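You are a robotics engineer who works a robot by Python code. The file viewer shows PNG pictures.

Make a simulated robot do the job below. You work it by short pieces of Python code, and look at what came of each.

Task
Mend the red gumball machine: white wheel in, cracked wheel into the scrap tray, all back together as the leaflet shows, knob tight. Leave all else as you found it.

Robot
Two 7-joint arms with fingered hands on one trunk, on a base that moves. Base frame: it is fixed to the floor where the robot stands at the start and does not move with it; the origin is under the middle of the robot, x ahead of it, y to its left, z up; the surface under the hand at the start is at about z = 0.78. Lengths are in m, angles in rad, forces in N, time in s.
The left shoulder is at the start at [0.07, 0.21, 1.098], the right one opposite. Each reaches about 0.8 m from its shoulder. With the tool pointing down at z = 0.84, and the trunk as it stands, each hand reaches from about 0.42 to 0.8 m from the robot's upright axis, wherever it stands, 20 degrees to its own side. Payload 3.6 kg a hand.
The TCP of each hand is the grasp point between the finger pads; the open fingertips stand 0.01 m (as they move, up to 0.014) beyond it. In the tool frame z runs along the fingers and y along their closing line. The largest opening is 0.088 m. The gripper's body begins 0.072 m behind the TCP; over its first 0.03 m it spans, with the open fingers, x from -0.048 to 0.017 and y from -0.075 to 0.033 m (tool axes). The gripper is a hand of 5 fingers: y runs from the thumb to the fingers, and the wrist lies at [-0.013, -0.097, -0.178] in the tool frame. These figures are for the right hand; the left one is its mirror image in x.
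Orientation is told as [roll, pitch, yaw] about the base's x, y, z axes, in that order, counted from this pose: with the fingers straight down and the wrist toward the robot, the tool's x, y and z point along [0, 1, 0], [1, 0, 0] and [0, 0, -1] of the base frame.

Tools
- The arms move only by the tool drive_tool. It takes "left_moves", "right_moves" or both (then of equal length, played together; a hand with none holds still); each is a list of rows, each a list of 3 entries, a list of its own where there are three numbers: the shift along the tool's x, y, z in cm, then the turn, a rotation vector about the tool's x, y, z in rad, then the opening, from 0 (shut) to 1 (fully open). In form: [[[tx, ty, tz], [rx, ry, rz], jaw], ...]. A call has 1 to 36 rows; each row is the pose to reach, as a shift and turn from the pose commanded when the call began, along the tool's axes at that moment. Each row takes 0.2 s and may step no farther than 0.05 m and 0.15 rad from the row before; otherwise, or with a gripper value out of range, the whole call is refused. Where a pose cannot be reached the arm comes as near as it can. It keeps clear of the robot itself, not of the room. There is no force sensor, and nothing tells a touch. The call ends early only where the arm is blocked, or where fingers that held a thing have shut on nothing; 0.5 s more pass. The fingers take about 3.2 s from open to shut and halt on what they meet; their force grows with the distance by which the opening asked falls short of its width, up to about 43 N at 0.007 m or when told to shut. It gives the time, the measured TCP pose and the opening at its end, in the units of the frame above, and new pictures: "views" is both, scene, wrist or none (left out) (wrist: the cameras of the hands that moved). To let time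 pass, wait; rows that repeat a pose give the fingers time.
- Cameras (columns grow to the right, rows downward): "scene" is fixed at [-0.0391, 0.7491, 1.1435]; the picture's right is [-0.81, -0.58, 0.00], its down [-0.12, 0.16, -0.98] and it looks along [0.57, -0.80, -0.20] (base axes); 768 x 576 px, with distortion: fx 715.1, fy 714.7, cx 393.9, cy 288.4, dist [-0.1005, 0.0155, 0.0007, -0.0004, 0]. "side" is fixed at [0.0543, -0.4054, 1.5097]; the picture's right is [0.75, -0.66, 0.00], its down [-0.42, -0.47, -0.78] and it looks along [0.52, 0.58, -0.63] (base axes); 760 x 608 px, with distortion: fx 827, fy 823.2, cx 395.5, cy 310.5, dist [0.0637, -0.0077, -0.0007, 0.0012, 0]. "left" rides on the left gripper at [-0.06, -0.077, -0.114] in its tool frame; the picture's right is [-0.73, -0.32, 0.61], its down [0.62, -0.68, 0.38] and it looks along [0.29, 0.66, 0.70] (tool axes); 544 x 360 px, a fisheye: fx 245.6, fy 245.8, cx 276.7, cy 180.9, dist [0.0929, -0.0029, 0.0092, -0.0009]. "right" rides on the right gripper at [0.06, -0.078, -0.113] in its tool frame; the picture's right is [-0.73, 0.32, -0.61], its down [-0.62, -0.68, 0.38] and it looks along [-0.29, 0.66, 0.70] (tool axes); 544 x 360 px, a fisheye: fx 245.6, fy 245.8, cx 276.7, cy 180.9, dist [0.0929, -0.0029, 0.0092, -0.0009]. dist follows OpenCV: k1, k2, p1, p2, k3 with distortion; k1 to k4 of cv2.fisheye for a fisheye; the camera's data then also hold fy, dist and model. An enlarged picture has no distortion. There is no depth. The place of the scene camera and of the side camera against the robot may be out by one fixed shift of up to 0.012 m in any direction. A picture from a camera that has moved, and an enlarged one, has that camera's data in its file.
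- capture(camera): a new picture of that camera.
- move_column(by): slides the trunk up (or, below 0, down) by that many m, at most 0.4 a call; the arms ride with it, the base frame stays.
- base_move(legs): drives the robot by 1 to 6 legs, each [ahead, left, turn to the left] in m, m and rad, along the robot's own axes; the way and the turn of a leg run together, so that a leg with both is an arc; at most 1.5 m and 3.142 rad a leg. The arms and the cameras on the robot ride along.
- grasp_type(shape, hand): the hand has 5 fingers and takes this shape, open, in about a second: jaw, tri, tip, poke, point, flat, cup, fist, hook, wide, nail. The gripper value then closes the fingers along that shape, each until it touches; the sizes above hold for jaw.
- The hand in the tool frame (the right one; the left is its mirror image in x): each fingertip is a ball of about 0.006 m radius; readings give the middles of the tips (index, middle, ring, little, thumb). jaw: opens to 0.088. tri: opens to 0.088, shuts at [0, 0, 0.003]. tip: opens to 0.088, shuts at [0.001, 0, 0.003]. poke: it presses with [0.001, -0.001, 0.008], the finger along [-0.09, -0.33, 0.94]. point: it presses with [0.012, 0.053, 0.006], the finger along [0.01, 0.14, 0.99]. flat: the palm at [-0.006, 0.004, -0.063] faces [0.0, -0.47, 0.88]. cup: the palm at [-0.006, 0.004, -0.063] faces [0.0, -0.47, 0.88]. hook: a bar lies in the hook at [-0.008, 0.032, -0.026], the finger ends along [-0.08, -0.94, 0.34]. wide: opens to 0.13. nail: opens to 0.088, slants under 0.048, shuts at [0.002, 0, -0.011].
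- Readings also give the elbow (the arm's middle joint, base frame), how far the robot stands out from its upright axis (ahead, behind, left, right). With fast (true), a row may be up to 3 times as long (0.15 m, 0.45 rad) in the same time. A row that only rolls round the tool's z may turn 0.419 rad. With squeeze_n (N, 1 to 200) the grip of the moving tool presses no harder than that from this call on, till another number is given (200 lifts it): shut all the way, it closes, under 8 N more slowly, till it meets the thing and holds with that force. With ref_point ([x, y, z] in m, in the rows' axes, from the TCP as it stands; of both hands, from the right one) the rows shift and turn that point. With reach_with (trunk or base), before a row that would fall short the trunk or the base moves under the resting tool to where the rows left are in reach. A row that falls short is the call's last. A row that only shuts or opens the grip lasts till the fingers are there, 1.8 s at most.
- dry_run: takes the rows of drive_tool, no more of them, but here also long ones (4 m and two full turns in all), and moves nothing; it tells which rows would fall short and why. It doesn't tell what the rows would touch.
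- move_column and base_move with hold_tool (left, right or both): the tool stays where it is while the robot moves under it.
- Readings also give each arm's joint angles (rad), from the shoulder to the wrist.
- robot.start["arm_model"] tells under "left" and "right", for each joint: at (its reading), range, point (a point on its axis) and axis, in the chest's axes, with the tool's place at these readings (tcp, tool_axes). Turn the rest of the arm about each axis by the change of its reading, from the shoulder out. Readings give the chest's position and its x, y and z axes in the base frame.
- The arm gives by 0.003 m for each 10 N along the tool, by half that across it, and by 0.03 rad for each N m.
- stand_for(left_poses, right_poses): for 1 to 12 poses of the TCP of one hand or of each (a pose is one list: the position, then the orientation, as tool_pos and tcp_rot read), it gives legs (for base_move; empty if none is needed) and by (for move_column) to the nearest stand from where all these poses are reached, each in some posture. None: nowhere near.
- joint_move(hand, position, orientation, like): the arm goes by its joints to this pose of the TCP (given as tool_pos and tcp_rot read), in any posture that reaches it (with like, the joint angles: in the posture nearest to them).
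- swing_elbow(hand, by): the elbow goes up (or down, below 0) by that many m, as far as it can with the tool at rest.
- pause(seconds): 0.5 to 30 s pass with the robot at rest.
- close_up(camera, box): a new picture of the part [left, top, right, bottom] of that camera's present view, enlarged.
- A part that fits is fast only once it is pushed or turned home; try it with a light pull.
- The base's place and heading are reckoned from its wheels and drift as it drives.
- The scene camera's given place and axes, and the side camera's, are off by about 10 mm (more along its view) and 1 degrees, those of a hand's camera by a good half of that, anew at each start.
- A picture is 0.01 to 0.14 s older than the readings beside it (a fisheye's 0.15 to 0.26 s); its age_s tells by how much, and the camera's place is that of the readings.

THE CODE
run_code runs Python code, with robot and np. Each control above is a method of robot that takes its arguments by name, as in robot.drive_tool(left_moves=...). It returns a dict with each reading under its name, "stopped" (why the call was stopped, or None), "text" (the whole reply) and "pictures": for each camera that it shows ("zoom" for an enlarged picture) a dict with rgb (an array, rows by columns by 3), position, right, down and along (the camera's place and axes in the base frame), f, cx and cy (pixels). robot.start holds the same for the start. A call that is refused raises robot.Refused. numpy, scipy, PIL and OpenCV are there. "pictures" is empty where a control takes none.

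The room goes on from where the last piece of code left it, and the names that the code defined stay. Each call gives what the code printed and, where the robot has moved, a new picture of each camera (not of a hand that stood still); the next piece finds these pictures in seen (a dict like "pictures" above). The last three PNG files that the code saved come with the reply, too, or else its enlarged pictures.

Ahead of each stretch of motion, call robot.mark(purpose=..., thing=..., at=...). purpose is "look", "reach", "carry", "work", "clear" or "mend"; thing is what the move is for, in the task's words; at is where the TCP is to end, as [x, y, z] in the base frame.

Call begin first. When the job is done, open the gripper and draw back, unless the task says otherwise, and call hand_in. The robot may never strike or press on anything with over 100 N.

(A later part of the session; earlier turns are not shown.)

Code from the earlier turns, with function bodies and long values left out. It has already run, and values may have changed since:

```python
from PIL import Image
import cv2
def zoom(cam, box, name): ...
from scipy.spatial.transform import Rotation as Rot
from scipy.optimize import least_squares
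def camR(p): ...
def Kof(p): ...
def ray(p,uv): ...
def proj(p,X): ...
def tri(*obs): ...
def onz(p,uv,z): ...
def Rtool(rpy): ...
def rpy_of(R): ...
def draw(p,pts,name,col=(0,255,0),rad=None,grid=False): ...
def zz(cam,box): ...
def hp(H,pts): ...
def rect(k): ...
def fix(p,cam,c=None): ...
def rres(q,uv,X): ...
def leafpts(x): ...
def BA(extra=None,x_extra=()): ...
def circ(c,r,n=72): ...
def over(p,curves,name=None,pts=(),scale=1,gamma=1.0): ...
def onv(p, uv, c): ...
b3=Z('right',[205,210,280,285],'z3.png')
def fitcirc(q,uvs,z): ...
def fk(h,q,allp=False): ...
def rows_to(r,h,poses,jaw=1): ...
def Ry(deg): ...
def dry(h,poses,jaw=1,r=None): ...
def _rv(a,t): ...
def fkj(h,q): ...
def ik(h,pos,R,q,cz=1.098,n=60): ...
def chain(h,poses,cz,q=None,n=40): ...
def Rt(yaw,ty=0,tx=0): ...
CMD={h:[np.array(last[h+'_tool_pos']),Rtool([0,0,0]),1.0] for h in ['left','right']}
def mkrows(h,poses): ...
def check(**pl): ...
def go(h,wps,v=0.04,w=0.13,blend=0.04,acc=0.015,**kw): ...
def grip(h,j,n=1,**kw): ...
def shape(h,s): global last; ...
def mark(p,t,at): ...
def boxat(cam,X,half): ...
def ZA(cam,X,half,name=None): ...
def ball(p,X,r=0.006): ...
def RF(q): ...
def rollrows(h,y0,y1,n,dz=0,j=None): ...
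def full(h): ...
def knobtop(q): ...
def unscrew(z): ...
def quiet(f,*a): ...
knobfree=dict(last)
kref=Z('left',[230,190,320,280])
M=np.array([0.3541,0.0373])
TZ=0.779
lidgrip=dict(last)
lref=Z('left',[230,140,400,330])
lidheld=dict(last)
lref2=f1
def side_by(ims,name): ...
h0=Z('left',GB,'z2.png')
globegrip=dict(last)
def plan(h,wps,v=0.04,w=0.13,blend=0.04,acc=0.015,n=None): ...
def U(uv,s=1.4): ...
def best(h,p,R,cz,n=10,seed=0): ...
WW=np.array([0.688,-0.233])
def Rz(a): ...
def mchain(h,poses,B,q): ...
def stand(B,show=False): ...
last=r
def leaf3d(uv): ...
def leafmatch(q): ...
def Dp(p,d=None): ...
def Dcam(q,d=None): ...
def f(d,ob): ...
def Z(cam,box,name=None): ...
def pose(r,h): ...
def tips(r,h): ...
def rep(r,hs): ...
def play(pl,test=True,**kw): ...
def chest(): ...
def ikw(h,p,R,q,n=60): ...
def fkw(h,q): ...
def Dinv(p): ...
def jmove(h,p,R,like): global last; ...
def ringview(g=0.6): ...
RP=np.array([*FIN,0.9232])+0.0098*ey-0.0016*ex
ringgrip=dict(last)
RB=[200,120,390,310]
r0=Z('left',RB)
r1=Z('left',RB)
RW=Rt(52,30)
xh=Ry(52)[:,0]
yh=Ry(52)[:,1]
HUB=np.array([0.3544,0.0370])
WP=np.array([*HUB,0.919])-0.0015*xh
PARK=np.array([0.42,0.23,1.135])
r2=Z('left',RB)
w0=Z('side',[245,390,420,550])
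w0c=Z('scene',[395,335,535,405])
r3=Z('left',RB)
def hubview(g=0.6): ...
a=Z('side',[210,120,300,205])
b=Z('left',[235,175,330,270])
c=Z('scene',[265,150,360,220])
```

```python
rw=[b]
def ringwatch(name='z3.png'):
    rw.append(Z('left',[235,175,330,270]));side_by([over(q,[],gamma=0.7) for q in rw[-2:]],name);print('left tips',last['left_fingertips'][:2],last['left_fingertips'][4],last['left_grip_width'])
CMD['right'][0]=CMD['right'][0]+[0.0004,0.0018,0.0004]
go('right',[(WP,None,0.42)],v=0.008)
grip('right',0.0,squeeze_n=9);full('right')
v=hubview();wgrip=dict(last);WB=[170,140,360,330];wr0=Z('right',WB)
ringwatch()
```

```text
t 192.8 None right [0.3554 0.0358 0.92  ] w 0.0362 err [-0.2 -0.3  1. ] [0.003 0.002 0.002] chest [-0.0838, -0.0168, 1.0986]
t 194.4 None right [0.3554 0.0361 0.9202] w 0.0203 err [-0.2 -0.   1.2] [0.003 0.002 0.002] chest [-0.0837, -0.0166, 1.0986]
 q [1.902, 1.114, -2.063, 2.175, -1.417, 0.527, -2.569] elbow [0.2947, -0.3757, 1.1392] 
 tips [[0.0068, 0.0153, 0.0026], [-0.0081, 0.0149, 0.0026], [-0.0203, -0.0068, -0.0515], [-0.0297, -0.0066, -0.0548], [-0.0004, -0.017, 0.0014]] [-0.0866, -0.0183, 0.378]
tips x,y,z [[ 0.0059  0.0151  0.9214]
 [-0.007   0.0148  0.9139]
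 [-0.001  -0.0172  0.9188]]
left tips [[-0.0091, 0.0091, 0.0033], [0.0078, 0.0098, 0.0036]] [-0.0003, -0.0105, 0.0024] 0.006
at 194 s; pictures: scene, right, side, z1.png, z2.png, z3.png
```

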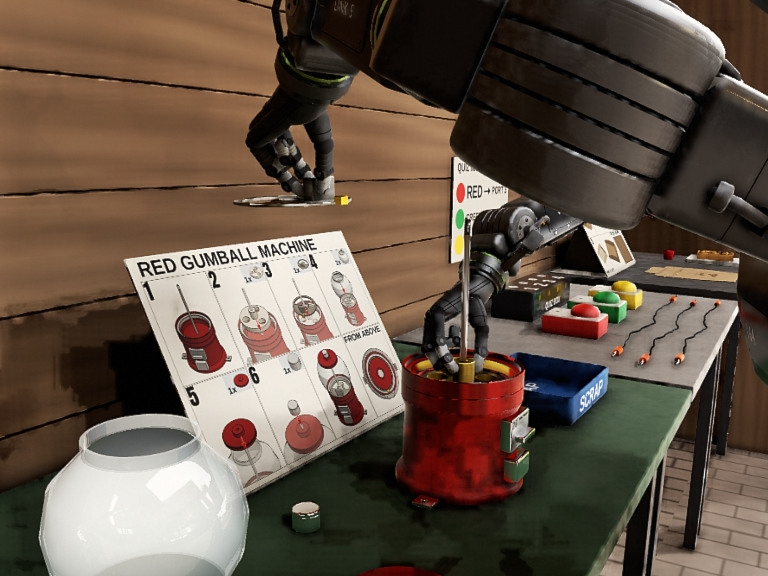

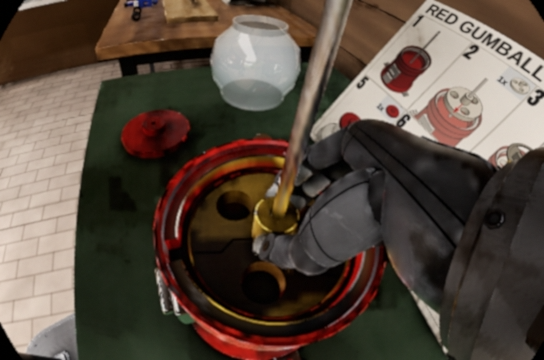

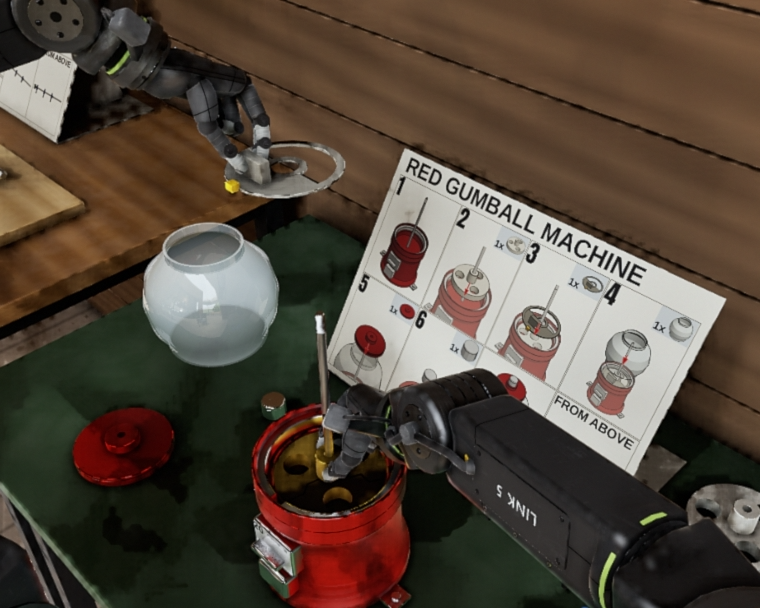

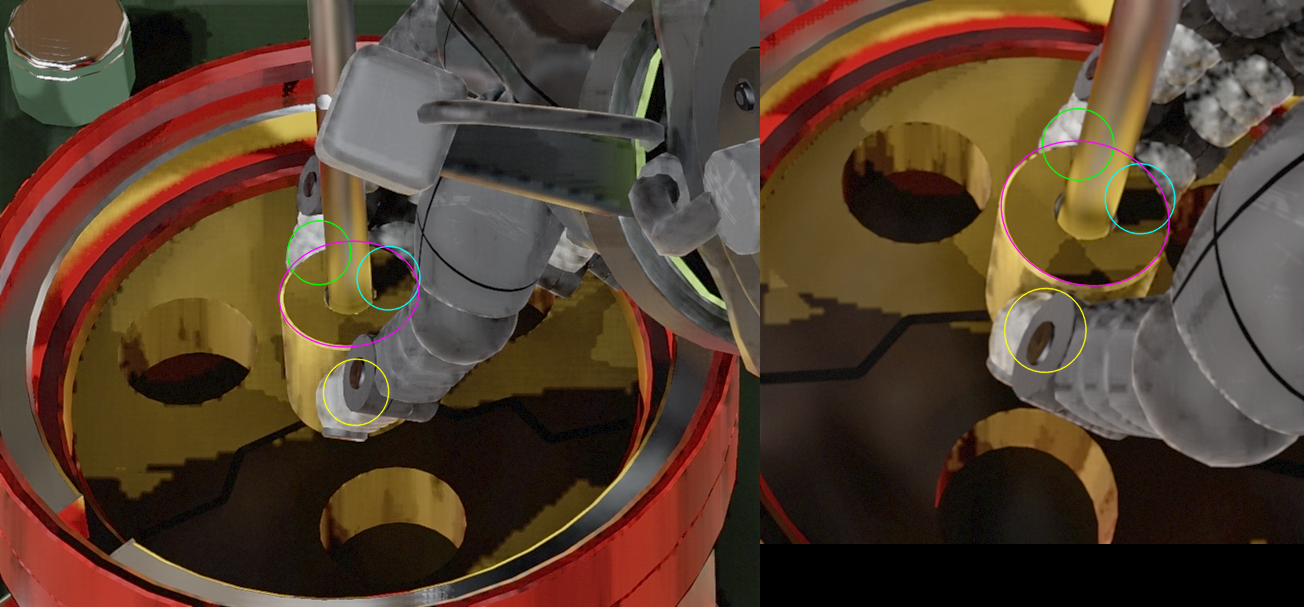

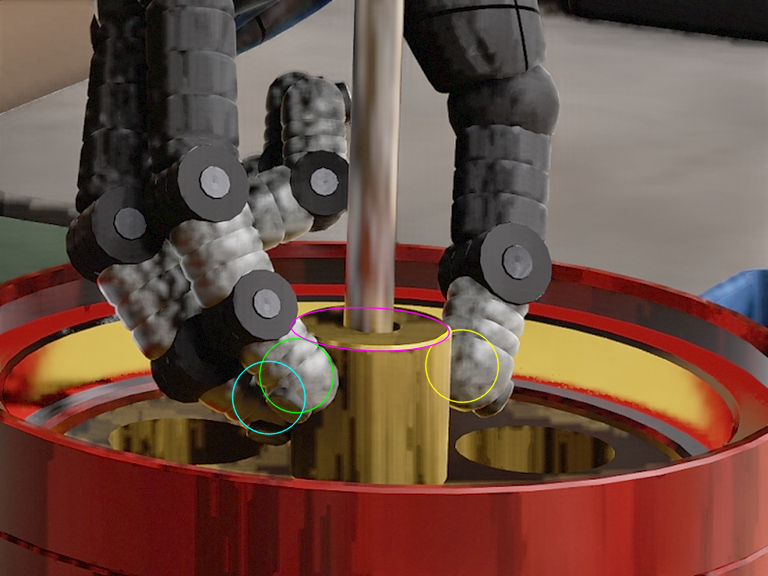

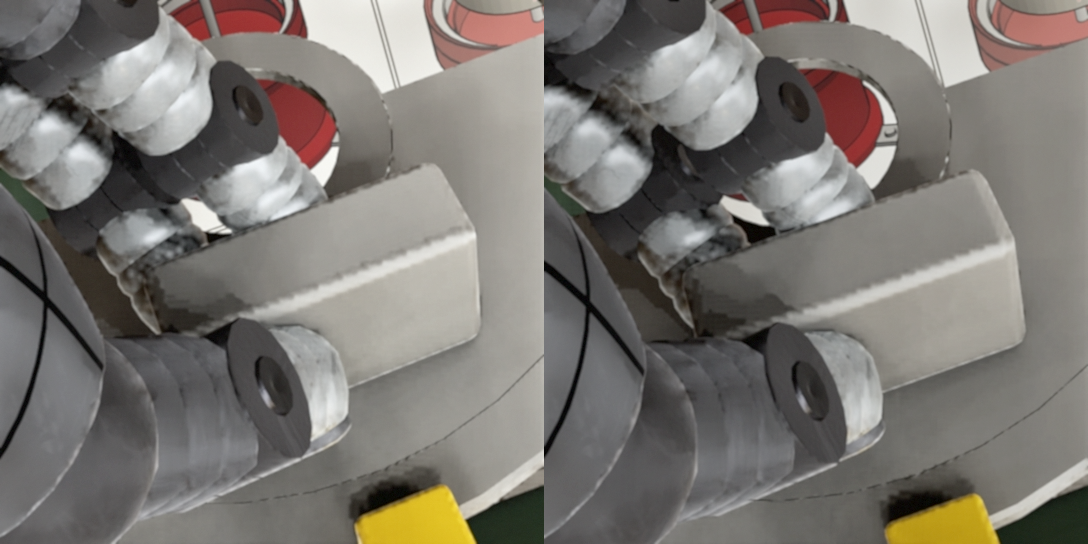

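```python
Fs=fix(seen['side'],'side');print('edge',onz(Fs,(0,485),TZ),onz(Fs,(100,607),TZ),onz(Fs,(15,362),TZ),onz(Fs,(140,302),TZ))
RYAW=35;RRs=Rt(RYAW,-30)
RC=np.array([0.268,0.448,0])
off=Rz(np.radians(RYAW-5))@(RP-[*M,0]);RS=np.array([*(RC+off)[:2],0.7997]);print(RS)
pl_l=plan('left',[([RS[0]+0.01,RS[1]-0.02,0.98],RRs,None,0.045),(RS+[0,0,0.015],None,None,0.04),(RS,None,None,0.007)],blend=[0.08,0.005],acc=0.018)
pl_r=plan('right',[(WP+[0,0,0.155],None,None)],v=0.015,acc=0.004,n=len(pl_l));print(len(pl_l))
mark('carry','ring and cracked wheel',RS)
play({'left':pl_l,'right':pl_r});full('right')
wr1=Z('right',WB);side_by([over(q,[],gamma=0.6) for q in (wr0,wr1)],'z1.png')
ZA('scene',[*M,1.07],0.07,'z2.png')
ringwatch()
```

```text
edge [0.1278 0.3491 0.779 ] [0.1418 0.1351 0.779 ] [0.2204 0.5394 0.779 ] [0.4036 0.5503 0.779 ]
[0.2332 0.4351 0.7997]
15
t 197.9 None left [0.2318 0.4351 0.7992] w 0.0051 err [-1.5 -0.1 -0.5] [-0.002 -0.001 -0.002] chest [-0.0843, -0.0162, 1.0986]
t 197.9 None right [0.3555 0.0354 1.0748] w 0.019 err [-0.1 -0.7  0.8] [0.002 0.    0.002] chest [-0.0843, -0.0162, 1.0986]
 q [2.178, 1.1, -1.857, 2.087, -1.063, 0.866, -2.581] elbow [0.2822, -0.3778, 1.1879] 
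 tips [[0.0069, 0.0132, 0.0038], [-0.008, 0.0148, 0.0038], [-0.0215, -0.0045, -0.0549], [-0.0306, -0.0047, -0.0586], [-0.0004, -0.017, 0.0014]] [-0.0866, -0.0183, 0.378]
left tips [[-0.0075, 0.0089, 0.0028], [0.0073, 0.0086, 0.0041]] [-0.0011, -0.0095, 0.0026] 0.0051
at 198 s; pictures: scene, right, left, side, z1.png, z2.png, z3.png
```

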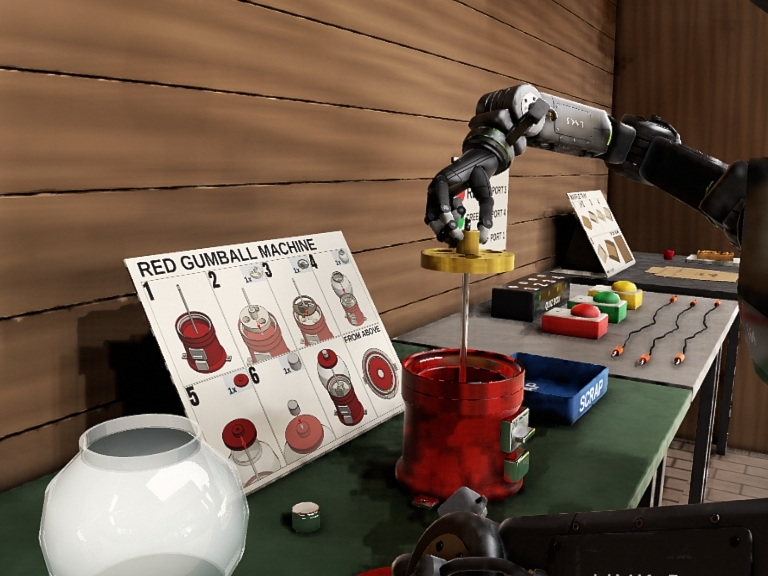

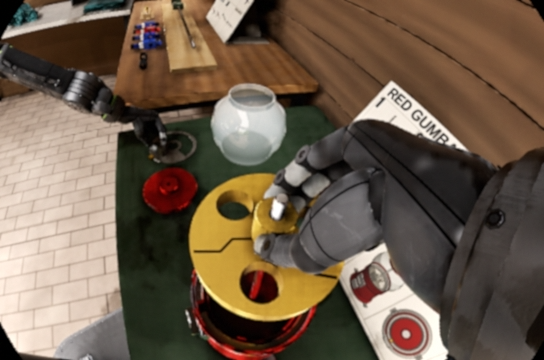

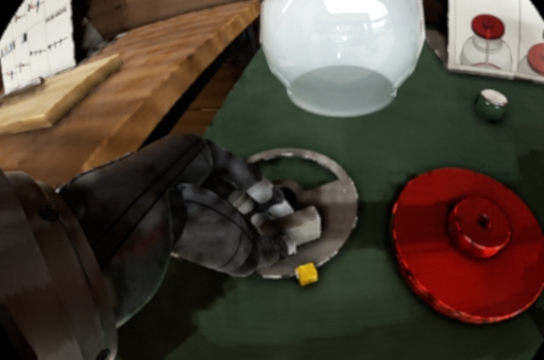

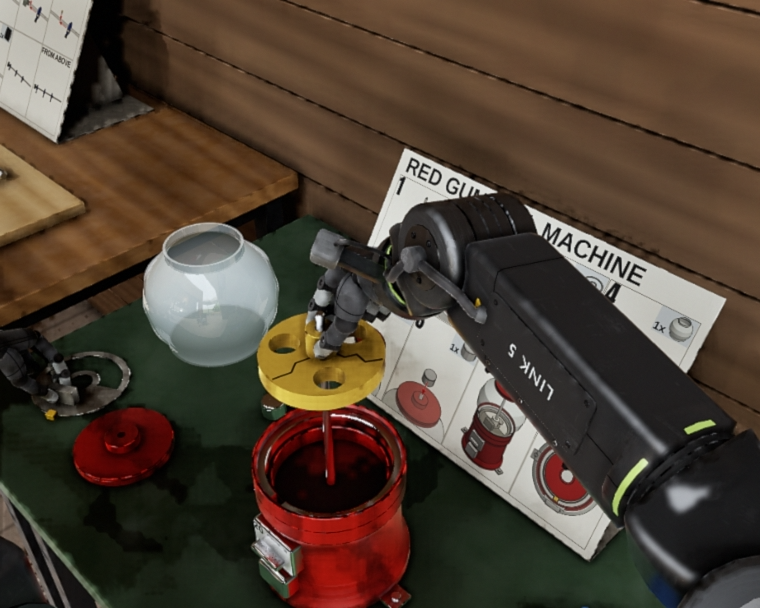

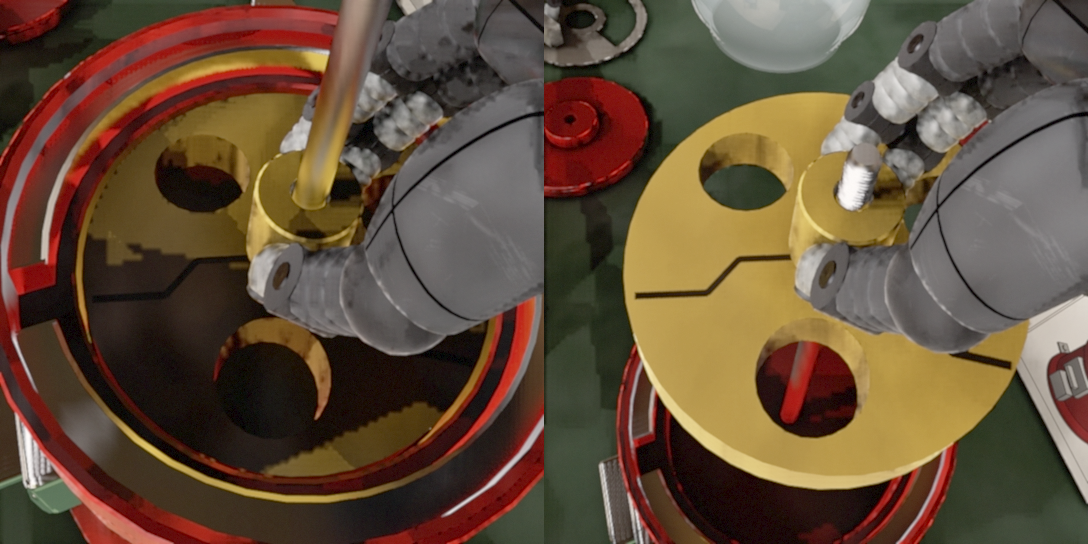

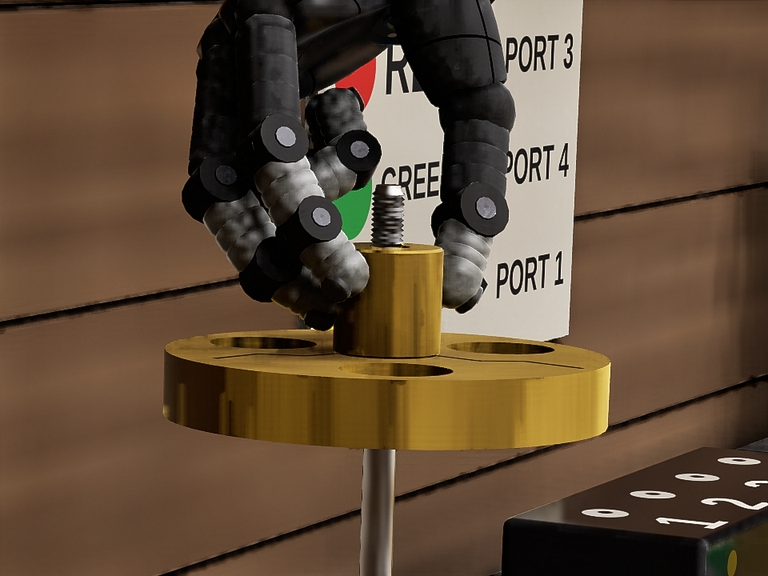

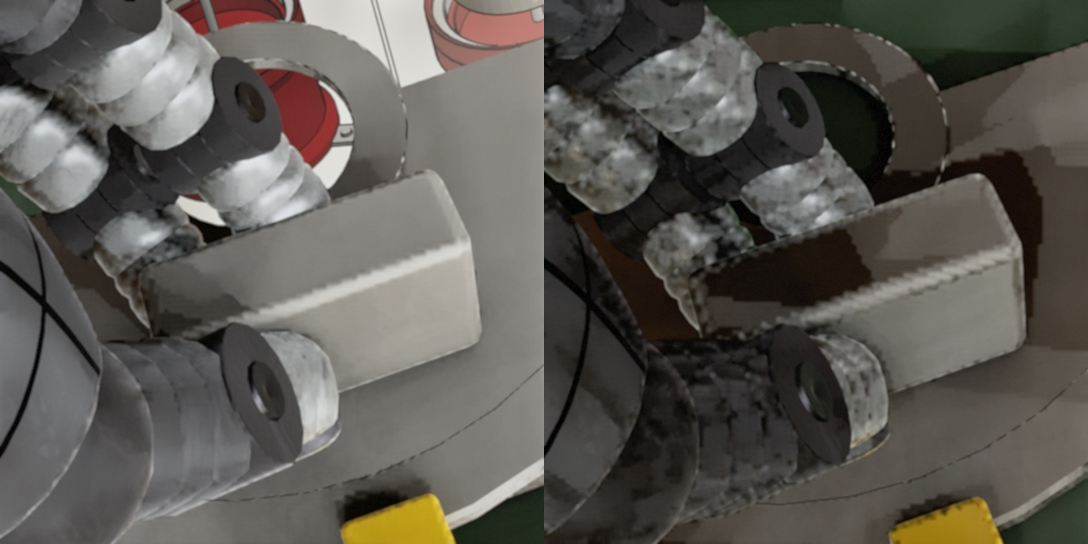

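```python
wtop=dict(last)
TP=np.array([0.393,-0.29,0.8152])
pl_r=plan('right',[(WP+[0,0,0.245],None,None,0.02),([0.39,-0.27,1.08],Rt(8,30),None,0.04),(TP+[0,0,0.09],Rt(0,30),None),(TP+[0,0,0.014],None,None,0.035),(TP,None,None,0.007)],blend=[0.025,0.08,0.03,0.005],acc=0.015)
pl_l=[(CMD['left'][0],CMD['left'][1],0.27)]*len(pl_r);print(len(pl_r))
mark('carry','cracked wheel',TP)
play({'left':pl_l,'right':pl_r});full('right')
wr2=Z('right',WB);side_by([over(q,[],gamma=0.6) for q in (wr1,wr2)],'z1.png')
ZA('scene',TP,0.08,'z2.png')
```

```text
23
t 203.7 None left [0.2323 0.4357 0.7997] w 0.0206 err [-1.   0.5  0. ] [-0.001 -0.003 -0.002] chest [-0.0871, -0.0165, 1.0972]
t 203.7 None right [ 0.3929 -0.29    0.8185] w 0.0191 err [-0.1 -0.   3.3] [ 0.008 -0.003  0.005] chest [-0.0871, -0.0165, 1.0972]
 q [1.861, 2.135, -2.192, 2.121, -1.695, 0.545, -2.653] elbow [0.0324, -0.4904, 1.0408] 
 tips [[0.0073, 0.0134, 0.0027], [-0.0082, 0.0143, 0.0032], [-0.0207, -0.0023, -0.0549], [-0.0306, -0.0047, -0.0586], [0.0015, -0.0172, 0.0021]] [-0.0866, -0.0183, 0.378]
at 204 s; pictures: scene, right, left, side, z1.png, z2.png
```

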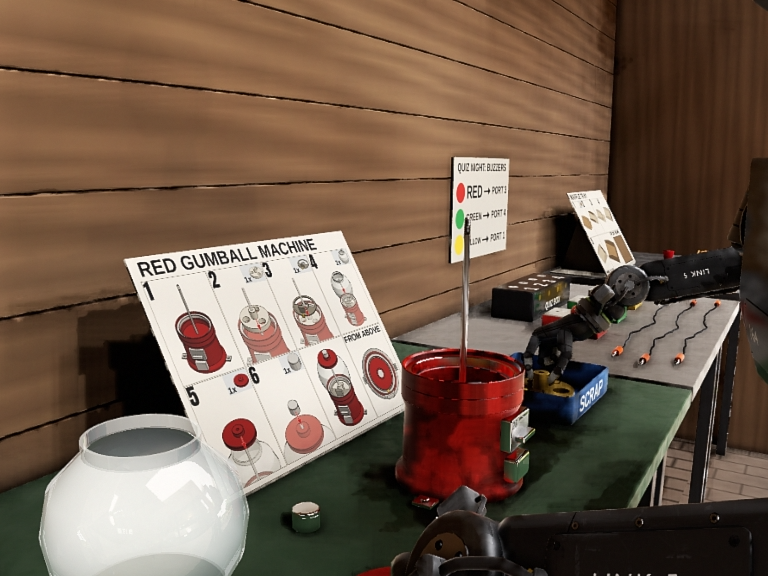

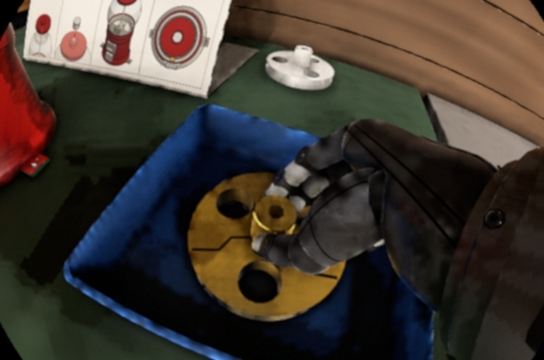

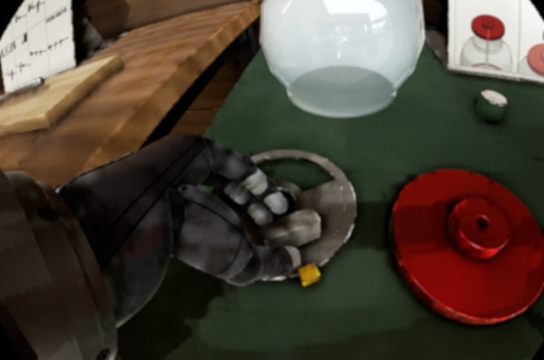

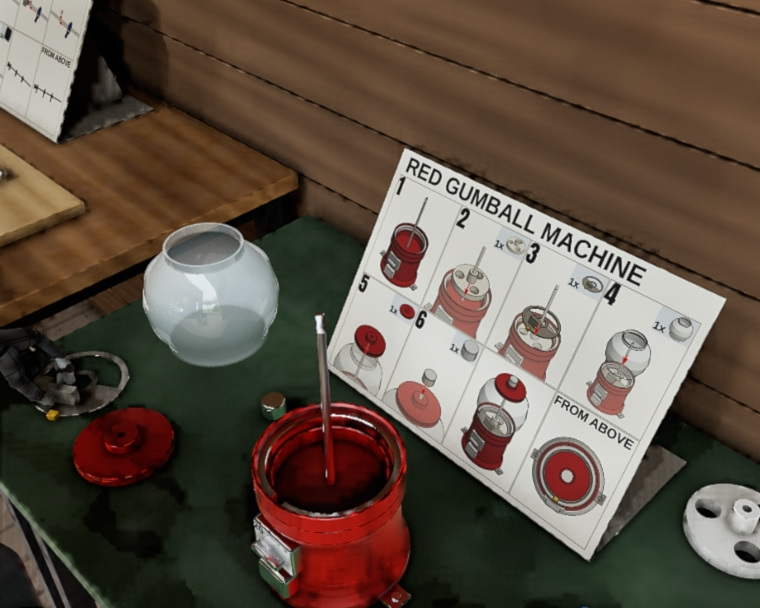

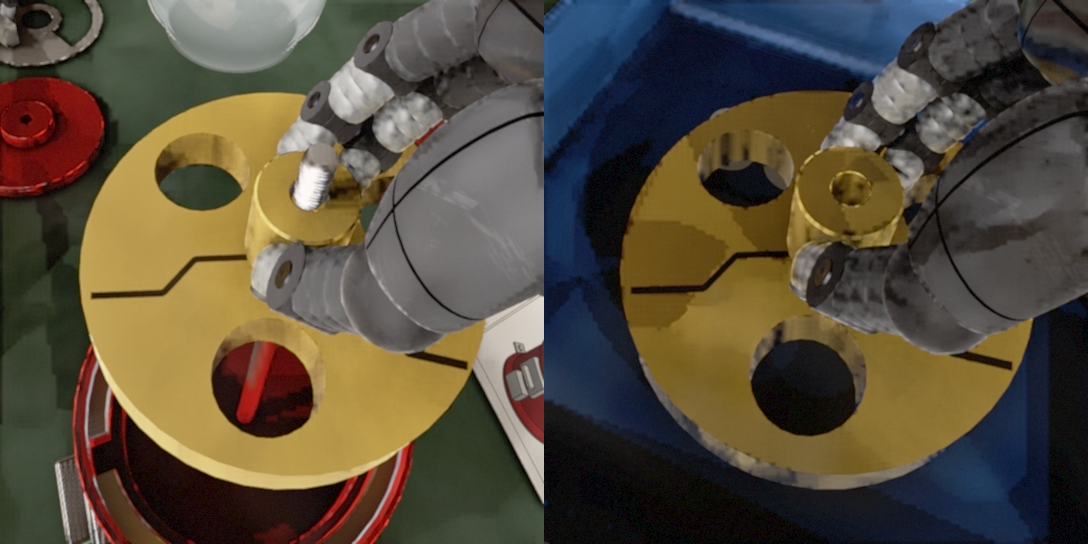

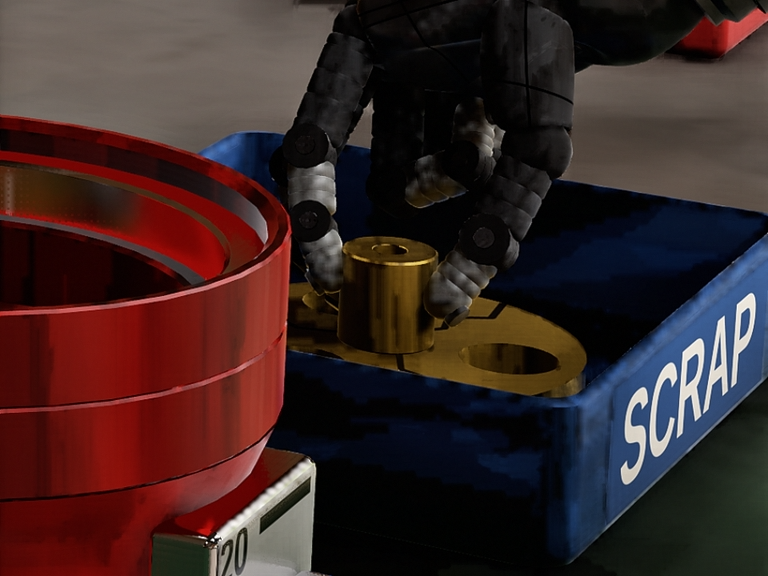

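```python
mark('clear','cracked wheel',TP+[0,0,0.06])
grip('right',0.5)
u1=Z('side',[670,470,760,590],'z1.png');u2=Z('right',[255,30,345,105],'z2.png')
u3=Z('side',[245,390,420,550]);over(u3,[],'z3.png',gamma=0.5)
```

```text
t 205.5 None right [ 0.3926 -0.2904  0.8157] w 0.0435 err [-0.4 -0.4  0.5] [0.007 0.003 0.002] chest [-0.0866, -0.0168, 1.0983]
at 206 s; pictures: scene, right, side, z1.png, z2.png, z3.png
```

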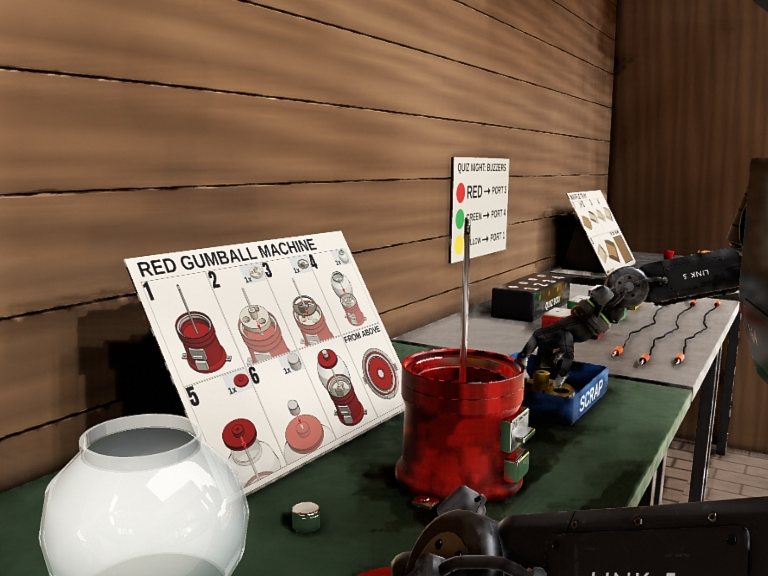

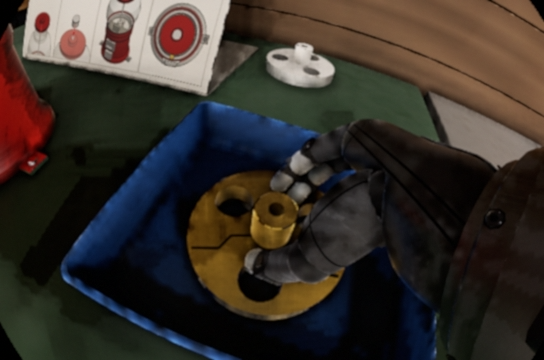

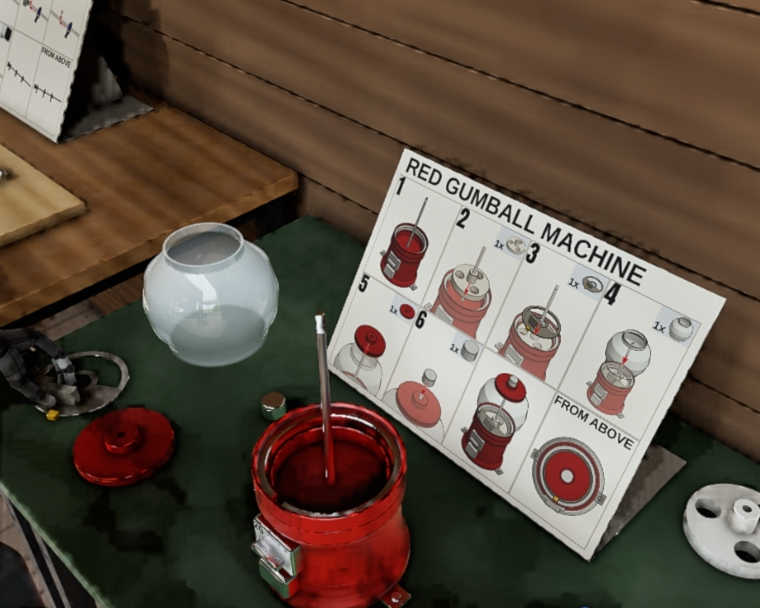

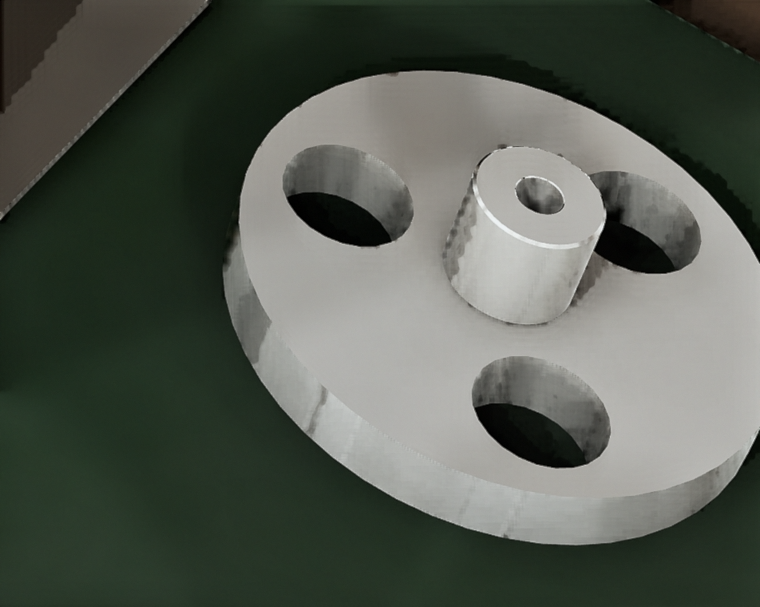

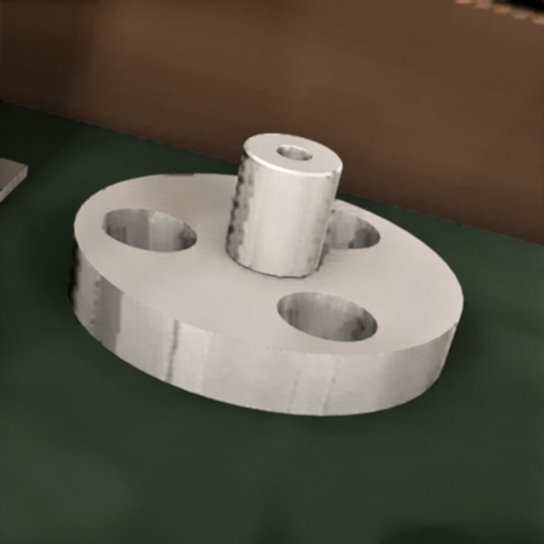

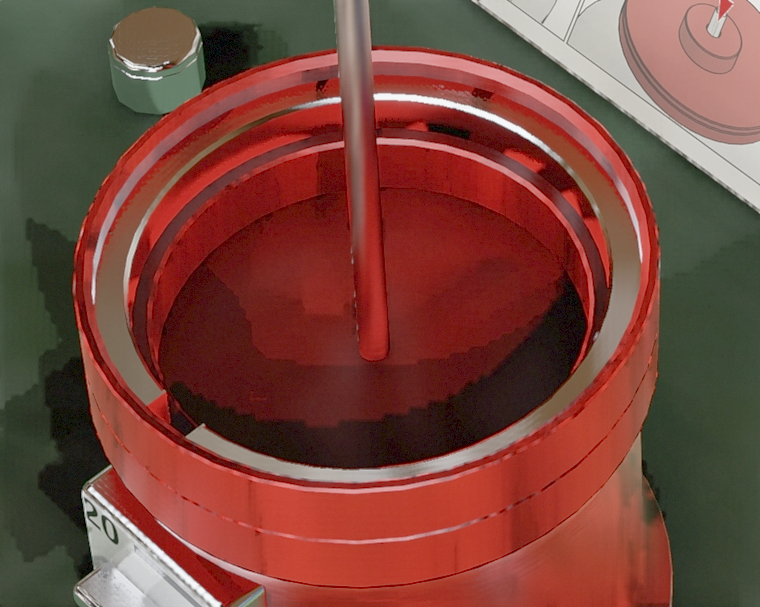

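```python
X,e=tri((u1,(540,195)),(u2,(295,153)),(RF(b3),(335,225)));print(X,e,tri((u1,(540,195)),(u2,(295,153))))
WW=X[:2].copy()
YW=-22;RWW=Rt(YW,30);xw=Ry(YW)[:,0];yw_=Ry(YW)[:,1]
WWP=np.array([*WW,0.8105])-0.0013*xw
mark('reach','white wheel',WWP)
go('right',[(TP+[0,0,0.085],None,None,0.025),(WWP+[0,0,0.085],RWW,0.5),(WWP+[0,0,0.027],None,None,0.02)],blend=0.04);full('right')
def wview():
    a=Z('side',[670,455,760,575]);c=Z('right',[200,160,330,290])
    I=[over(q,[ball(q,X) for X in tips(last,'right')[[0,1,4]]]+[circ([*WW,0.8193],0.013)]) for q in (a,c)]
    side_by(I,'z1.png');T=tips(last,'right')[[0,1,4]]-[*WW,0];print('tips x,y,z',np.c_[T@xw,T@yw_,T[:,2]]);return a,c
v=wview()
```

```text
[ 0.6855 -0.2292  0.8245] [0.0002, 0.0002, 0.0004] (array([ 0.6857, -0.2291,  0.8243]), [0.0, 0.0])
t 209.3 None right [ 0.6852 -0.2304  0.8363] w 0.0435 err [ 0.1  0.  -1.2] [0.001 0.004 0.01 ] chest [-0.0854, -0.0156, 1.0969]
 q [1.651, 1.11, -2.093, 1.215, -1.775, 0.4, -1.847] elbow [0.3015, -0.3691, 1.0959] 
 tips [[0.0082, 0.0271, 0.0025], [-0.0082, 0.0276, 0.0029], [-0.0204, -0.0053, -0.0472], [-0.0313, -0.0072, -0.0512], [0.0001, -0.0294, 0.0013]] [-0.0866, -0.0183, 0.378]
tips x,y,z [[ 0.0074  0.0271  0.8381]
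 [-0.0066  0.0277  0.8296]
 [-0.0008 -0.0293  0.8353]]
at 209 s; pictures: scene, right, side, z1.png
```

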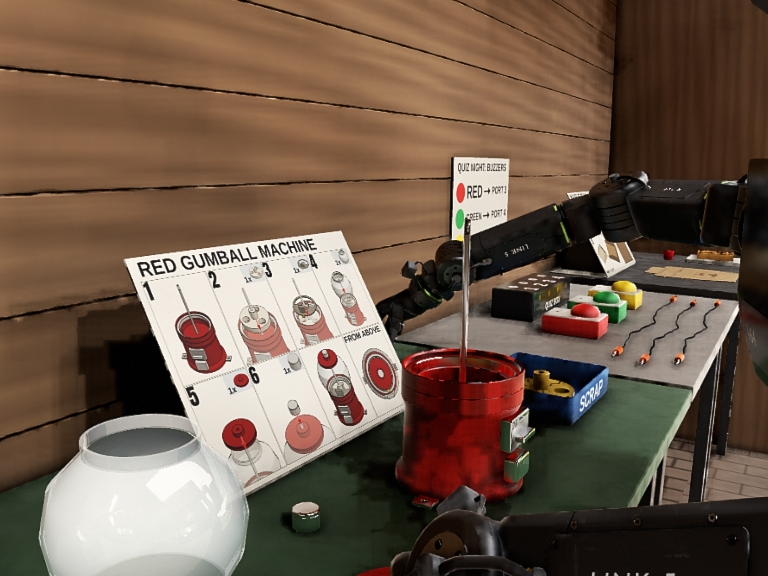

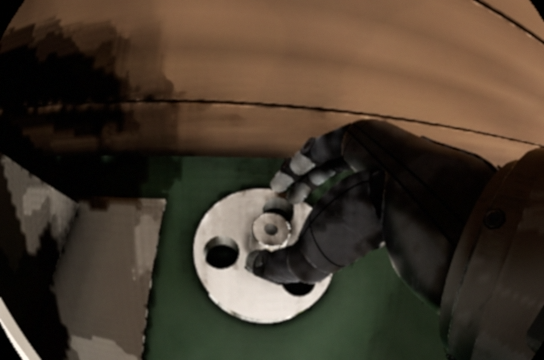

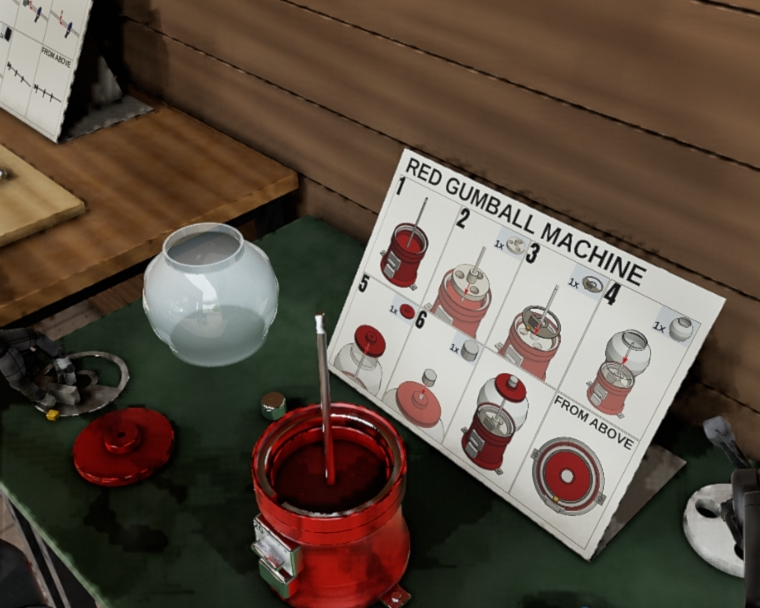

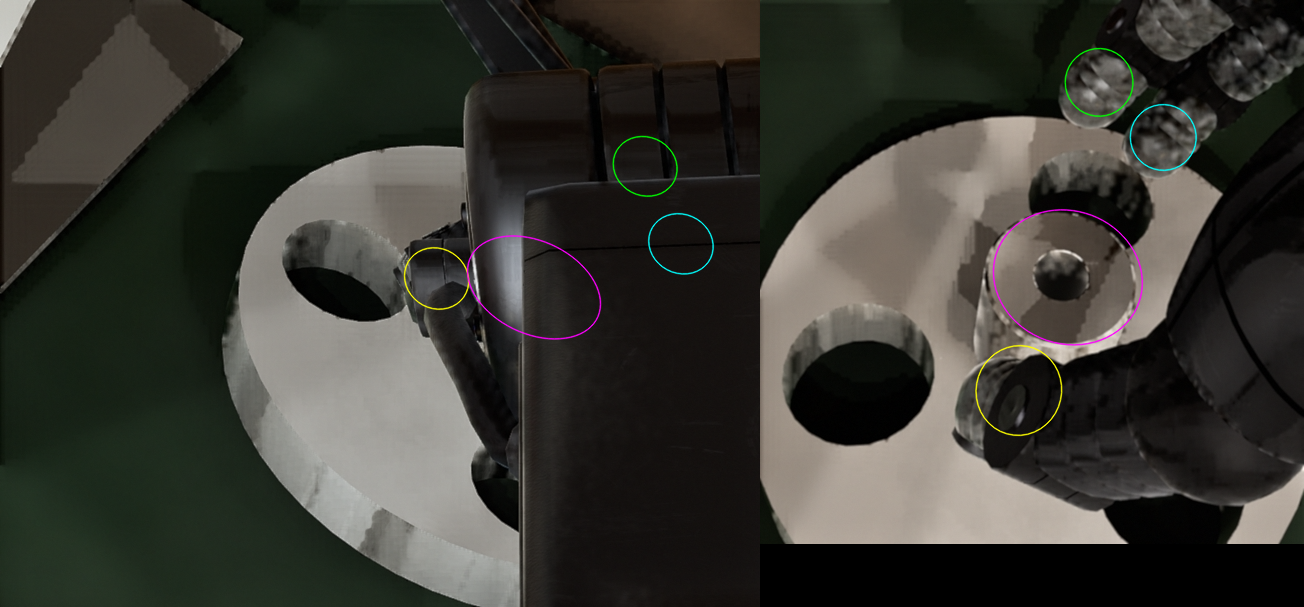

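```python
def camtool(pairs,h):
    Ps=[];Rs=[]
    for q,r in pairs:
        raw=q['raw'];p=np.array(r[h+'_tool_pos']);R=Rtool(r[h+'_tcp_rot']);Ps.append(R.T@(raw['position']-p));Rs.append(camR(raw)@R)
    print(np.array(Ps));return np.mean(Ps,0),Rot.from_matrix(Rs).mean().as_matrix()
CT={'right':camtool([(wr0,wgrip),(wr1,wtop),(v[1],last),(b3,robot.start)],'right'),'left':camtool([(lref,lidgrip),(lref2,lidheld),(h0,globegrip),(r0,ringgrip),(kref,knobfree)],'left')}
def intool(q):
    h=q['cam'];raw=dict(q['raw']);raw['position']=CT[h][0];raw['right'],raw['down'],raw['along']=CT[h][1];return fix(raw,h)
def level(q,R):
    # camera in a frame at the TCP whose axes are the level axes given by tool orientation R
    q=intool(q);q['position']=R@q['position']
    for k in('right','down','along'): q[k]=R@q[k]
    return q
wr3=Z('right',WB);Image.fromarray(cv2.resize(wr3['rgb'],None,fx=2,fy=2,interpolation=cv2.INTER_CUBIC)).save('z1.png')
Image.fromarray(cv2.resize(wr1['rgb'],None,fx=2,fy=2,interpolation=cv2.INTER_CUBIC)).save('z2.png')
```

```text
[[ 0.0595 -0.0766 -0.1125]
 [ 0.0603 -0.0772 -0.1128]
 [ 0.0598 -0.0789 -0.1125]
 [ 0.0608 -0.076  -0.1124]]
[[-0.0606 -0.0767 -0.1132]
 [-0.0591 -0.0767 -0.1138]
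 [-0.059  -0.0771 -0.1132]
 [-0.0594 -0.0772 -0.112 ]
 [-0.0601 -0.077  -0.114 ]]
at 209 s; pictures: z1.png, z2.png
```

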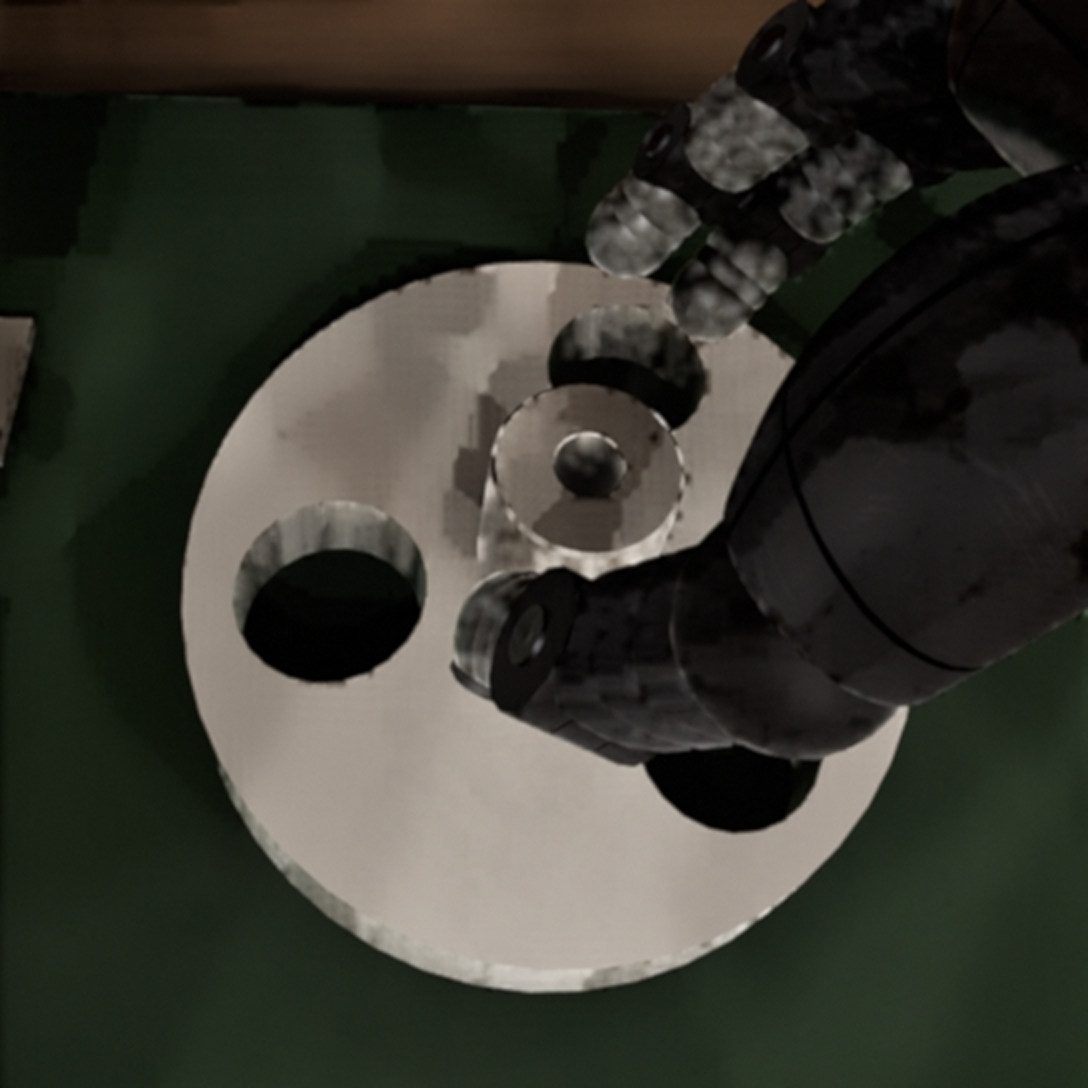

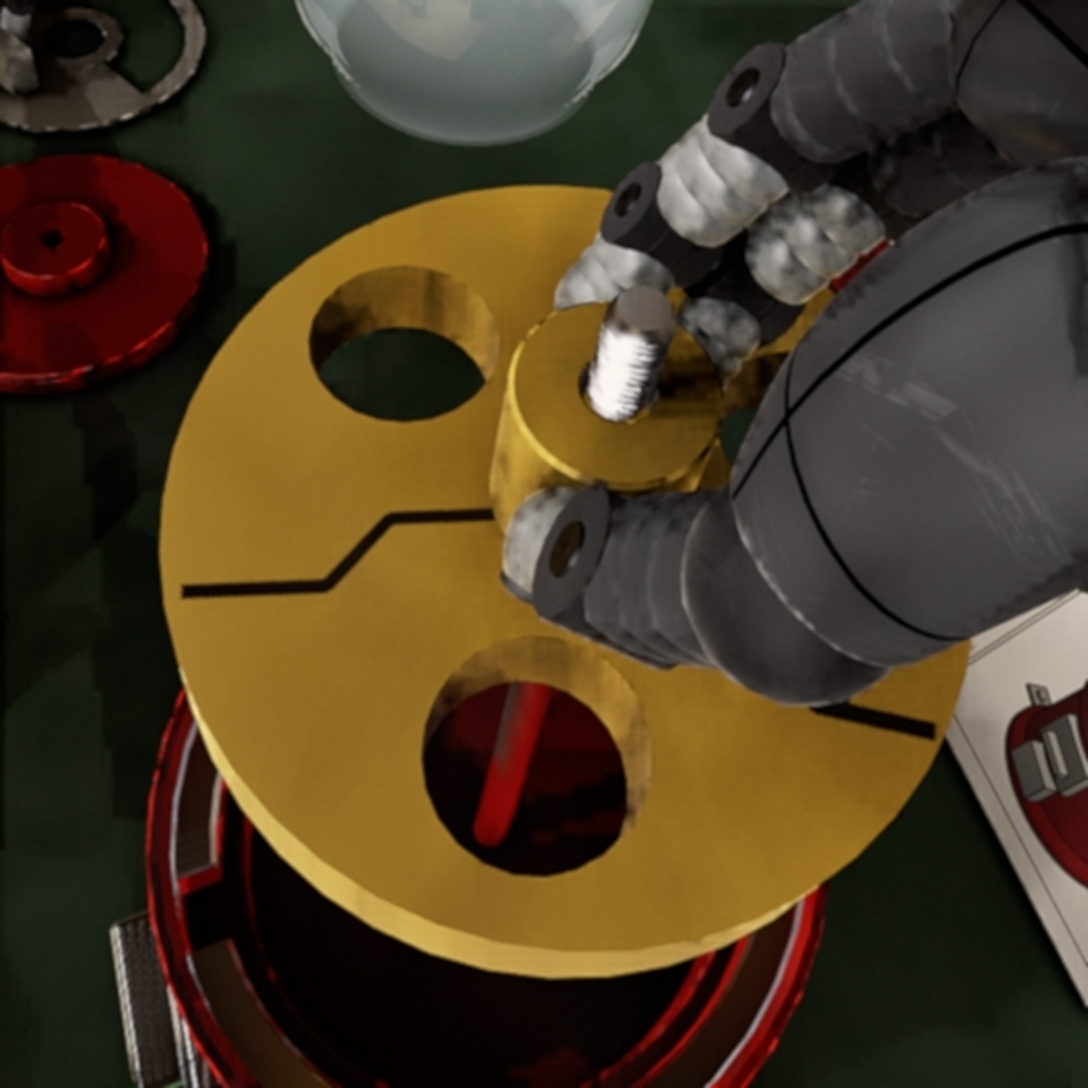

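```python
RL=Rt(0,30)
def fitwheel(q,rim,hole,rad=0.054,tilt=False):
    c=level(q,RL)
    def f(x):
        n=np.array([x[3],x[4],1.]) if tilt else np.array([0,0,1.]);n/=np.linalg.norm(n);r=[]
        for uv in rim:
            o,d=ray(c,uv);P=o+d*((x[:3]-o)@n)/(d@n);r.append(np.linalg.norm(P-x[:3])-rad)
        return np.r_[r,2*np.array(rres(c,hole,x[:3]+0.025*n)),x[3:]*1e-5]
    so=least_squares(f,[0,0,-0.02,0,0]);return so.x,np.abs(so.fun).max()
rimB=[U(p,2) for p in [(540,184),(380,218),(260,297),(185,410),(160,540),(178,660),(280,830),(430,922),(580,951),(720,931),(860,860),(950,730)]]
rimW=[U(p,2) for p in [(540,260),(400,287),(290,357),(215,455),(182,600),(215,755),(330,898),(440,955),(560,969),(700,941),(820,870),(895,750)]]
for t in (False,True):
    print('brass',fitwheel(wr1,rimB,U((621,386),2),tilt=t));print('white',fitwheel(wr3,rimW,U((590,464),2),tilt=t))
```

```text
brass (array([-0.0021,  0.0015, -0.0168,  0.    ,  0.    ]), np.float64(0.00044798822567696656))
white (array([-0.0004,  0.0023, -0.0395,  0.    ,  0.    ]), np.float64(0.0005209085505709574))
brass (array([-0.0021,  0.0015, -0.0169,  0.0055, -0.0044]), np.float64(0.0004555428177376586))
white (array([-0.0004,  0.0022, -0.0392, -0.    ,  0.0094]), np.float64(0.0005028113113529492))
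at 209 s; pictures: none, as the robot has not moved
```

```python
WWP=CMD['right'][0]+0.0012*yw_+0.0008*xw+[0,0,-0.0238]
mark('reach','white wheel',WWP)
go('right',[(WWP,None,0.42)],v=0.008)
grip('right',0.0,squeeze_n=9);full('right')
wr4=Z('right',WB);side_by([wr1['rgb'],wr4['rgb']],'z1.png')
from scipy.ndimage import map_coordinates
def edges(q,c,X3,out3,rng=8,key=None):
    g=(q['rgb'].astype(float)@np.array(key if key is not None else [1,0,0.]));u=proj(c,X3);n=proj(c,X3+0.001*out3)-u;t=np.gradient(u,axis=0);nn=np.c_[t[:,1],-t[:,0]];nn/=np.linalg.norm(nn,axis=1)[:,None];nn*=np.sign((nn*n).sum(1))[:,None]
    s_=np.arange(-rng,rng+.01,0.25);o=[]
    for a,b in zip(u,nn):
        P=a+np.outer(s_,b);pr=map_coordinates(g,[P[:,1],P[:,0]],order=1);d=pr[:-8]-pr[8:];o.append(P[4+np.argmax(d)])
    return np.array(o)
def autowheel(q,x0,hole):
    c=level(q,RL);t=np.radians(np.linspace(25,135,23));o=np.c_[np.cos(t),np.sin(t),0*t]
    E=edges(q,c,x0[:3]+0.054*o,o,10);return E
pl=plan('right',[(WWP+[0,-0.003,0.06],None,None,0.02),([0.53,-0.25,1.04],Rt(15,30),None,0.04),(WP+[0.01,-0.015,0.255],Rt(50,30),None,0.04),(WP+[0,0,0.216],RW,None,0.015)],blend=[0.03,0.1,0.025],acc=0.014)
print(len(pl),check(right=pl));print(np.array([p[0] for p in pl]))
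```

```text
t 210.6 None right [ 0.6858 -0.2287  0.8105] w 0.0362 err [-0.7  1.4 -3.2] [0.001 0.004 0.01 ] chest [-0.0853, -0.0156, 1.0969]
t 212.2 None right [ 0.6856 -0.2284  0.8104] w 0.0179 err [-0.9  1.7 -3.3] [-0.     0.004  0.009] chest [-0.0852, -0.0156, 1.0969]
 q [1.587, 1.077, -2.093, 1.169, -1.789, 0.344, -1.819] elbow [0.3055, -0.3639, 1.0861] 
 tips [[0.0083, 0.0138, 0.0046], [-0.0068, 0.0138, 0.0025], [-0.0207, -0.0067, -0.051], [-0.0305, -0.0054, -0.0549], [-0.0004, -0.0174, 0.0023]] [-0.0866, -0.0183, 0.378]
22 True
[[ 0.6865 -0.2307  0.8244]
 [ 0.6865 -0.2316  0.8435]
 [ 0.6843 -0.2327  0.8625]
 [ 0.6764 -0.2341  0.8817]
 [ 0.6558 -0.2365  0.9063]
 [ 0.6295 -0.2393  0.9343]
 [ 0.6032 -0.2421  0.9622]
 [ 0.5767 -0.2428  0.99  ]
 [ 0.5502 -0.2361  1.0169]
 [ 0.5247 -0.2213  1.0414]
 [ 0.5017 -0.1988  1.0624]
 [ 0.4819 -0.1706  1.0792]
 [ 0.4635 -0.1403  1.0942]
 [ 0.4451 -0.1101  1.1092]
 [ 0.4268 -0.0798  1.1241]
 [ 0.4084 -0.0495  1.1391]
 [ 0.3901 -0.0194  1.154 ]
 [ 0.376   0.0039  1.1655]
 [ 0.367   0.0185  1.1671]
 [ 0.3614  0.0273  1.1575]
 [ 0.358   0.0324  1.1445]
 [ 0.3556  0.0361  1.135 ]]
at 212 s; pictures: scene, right, side, z1.png
```

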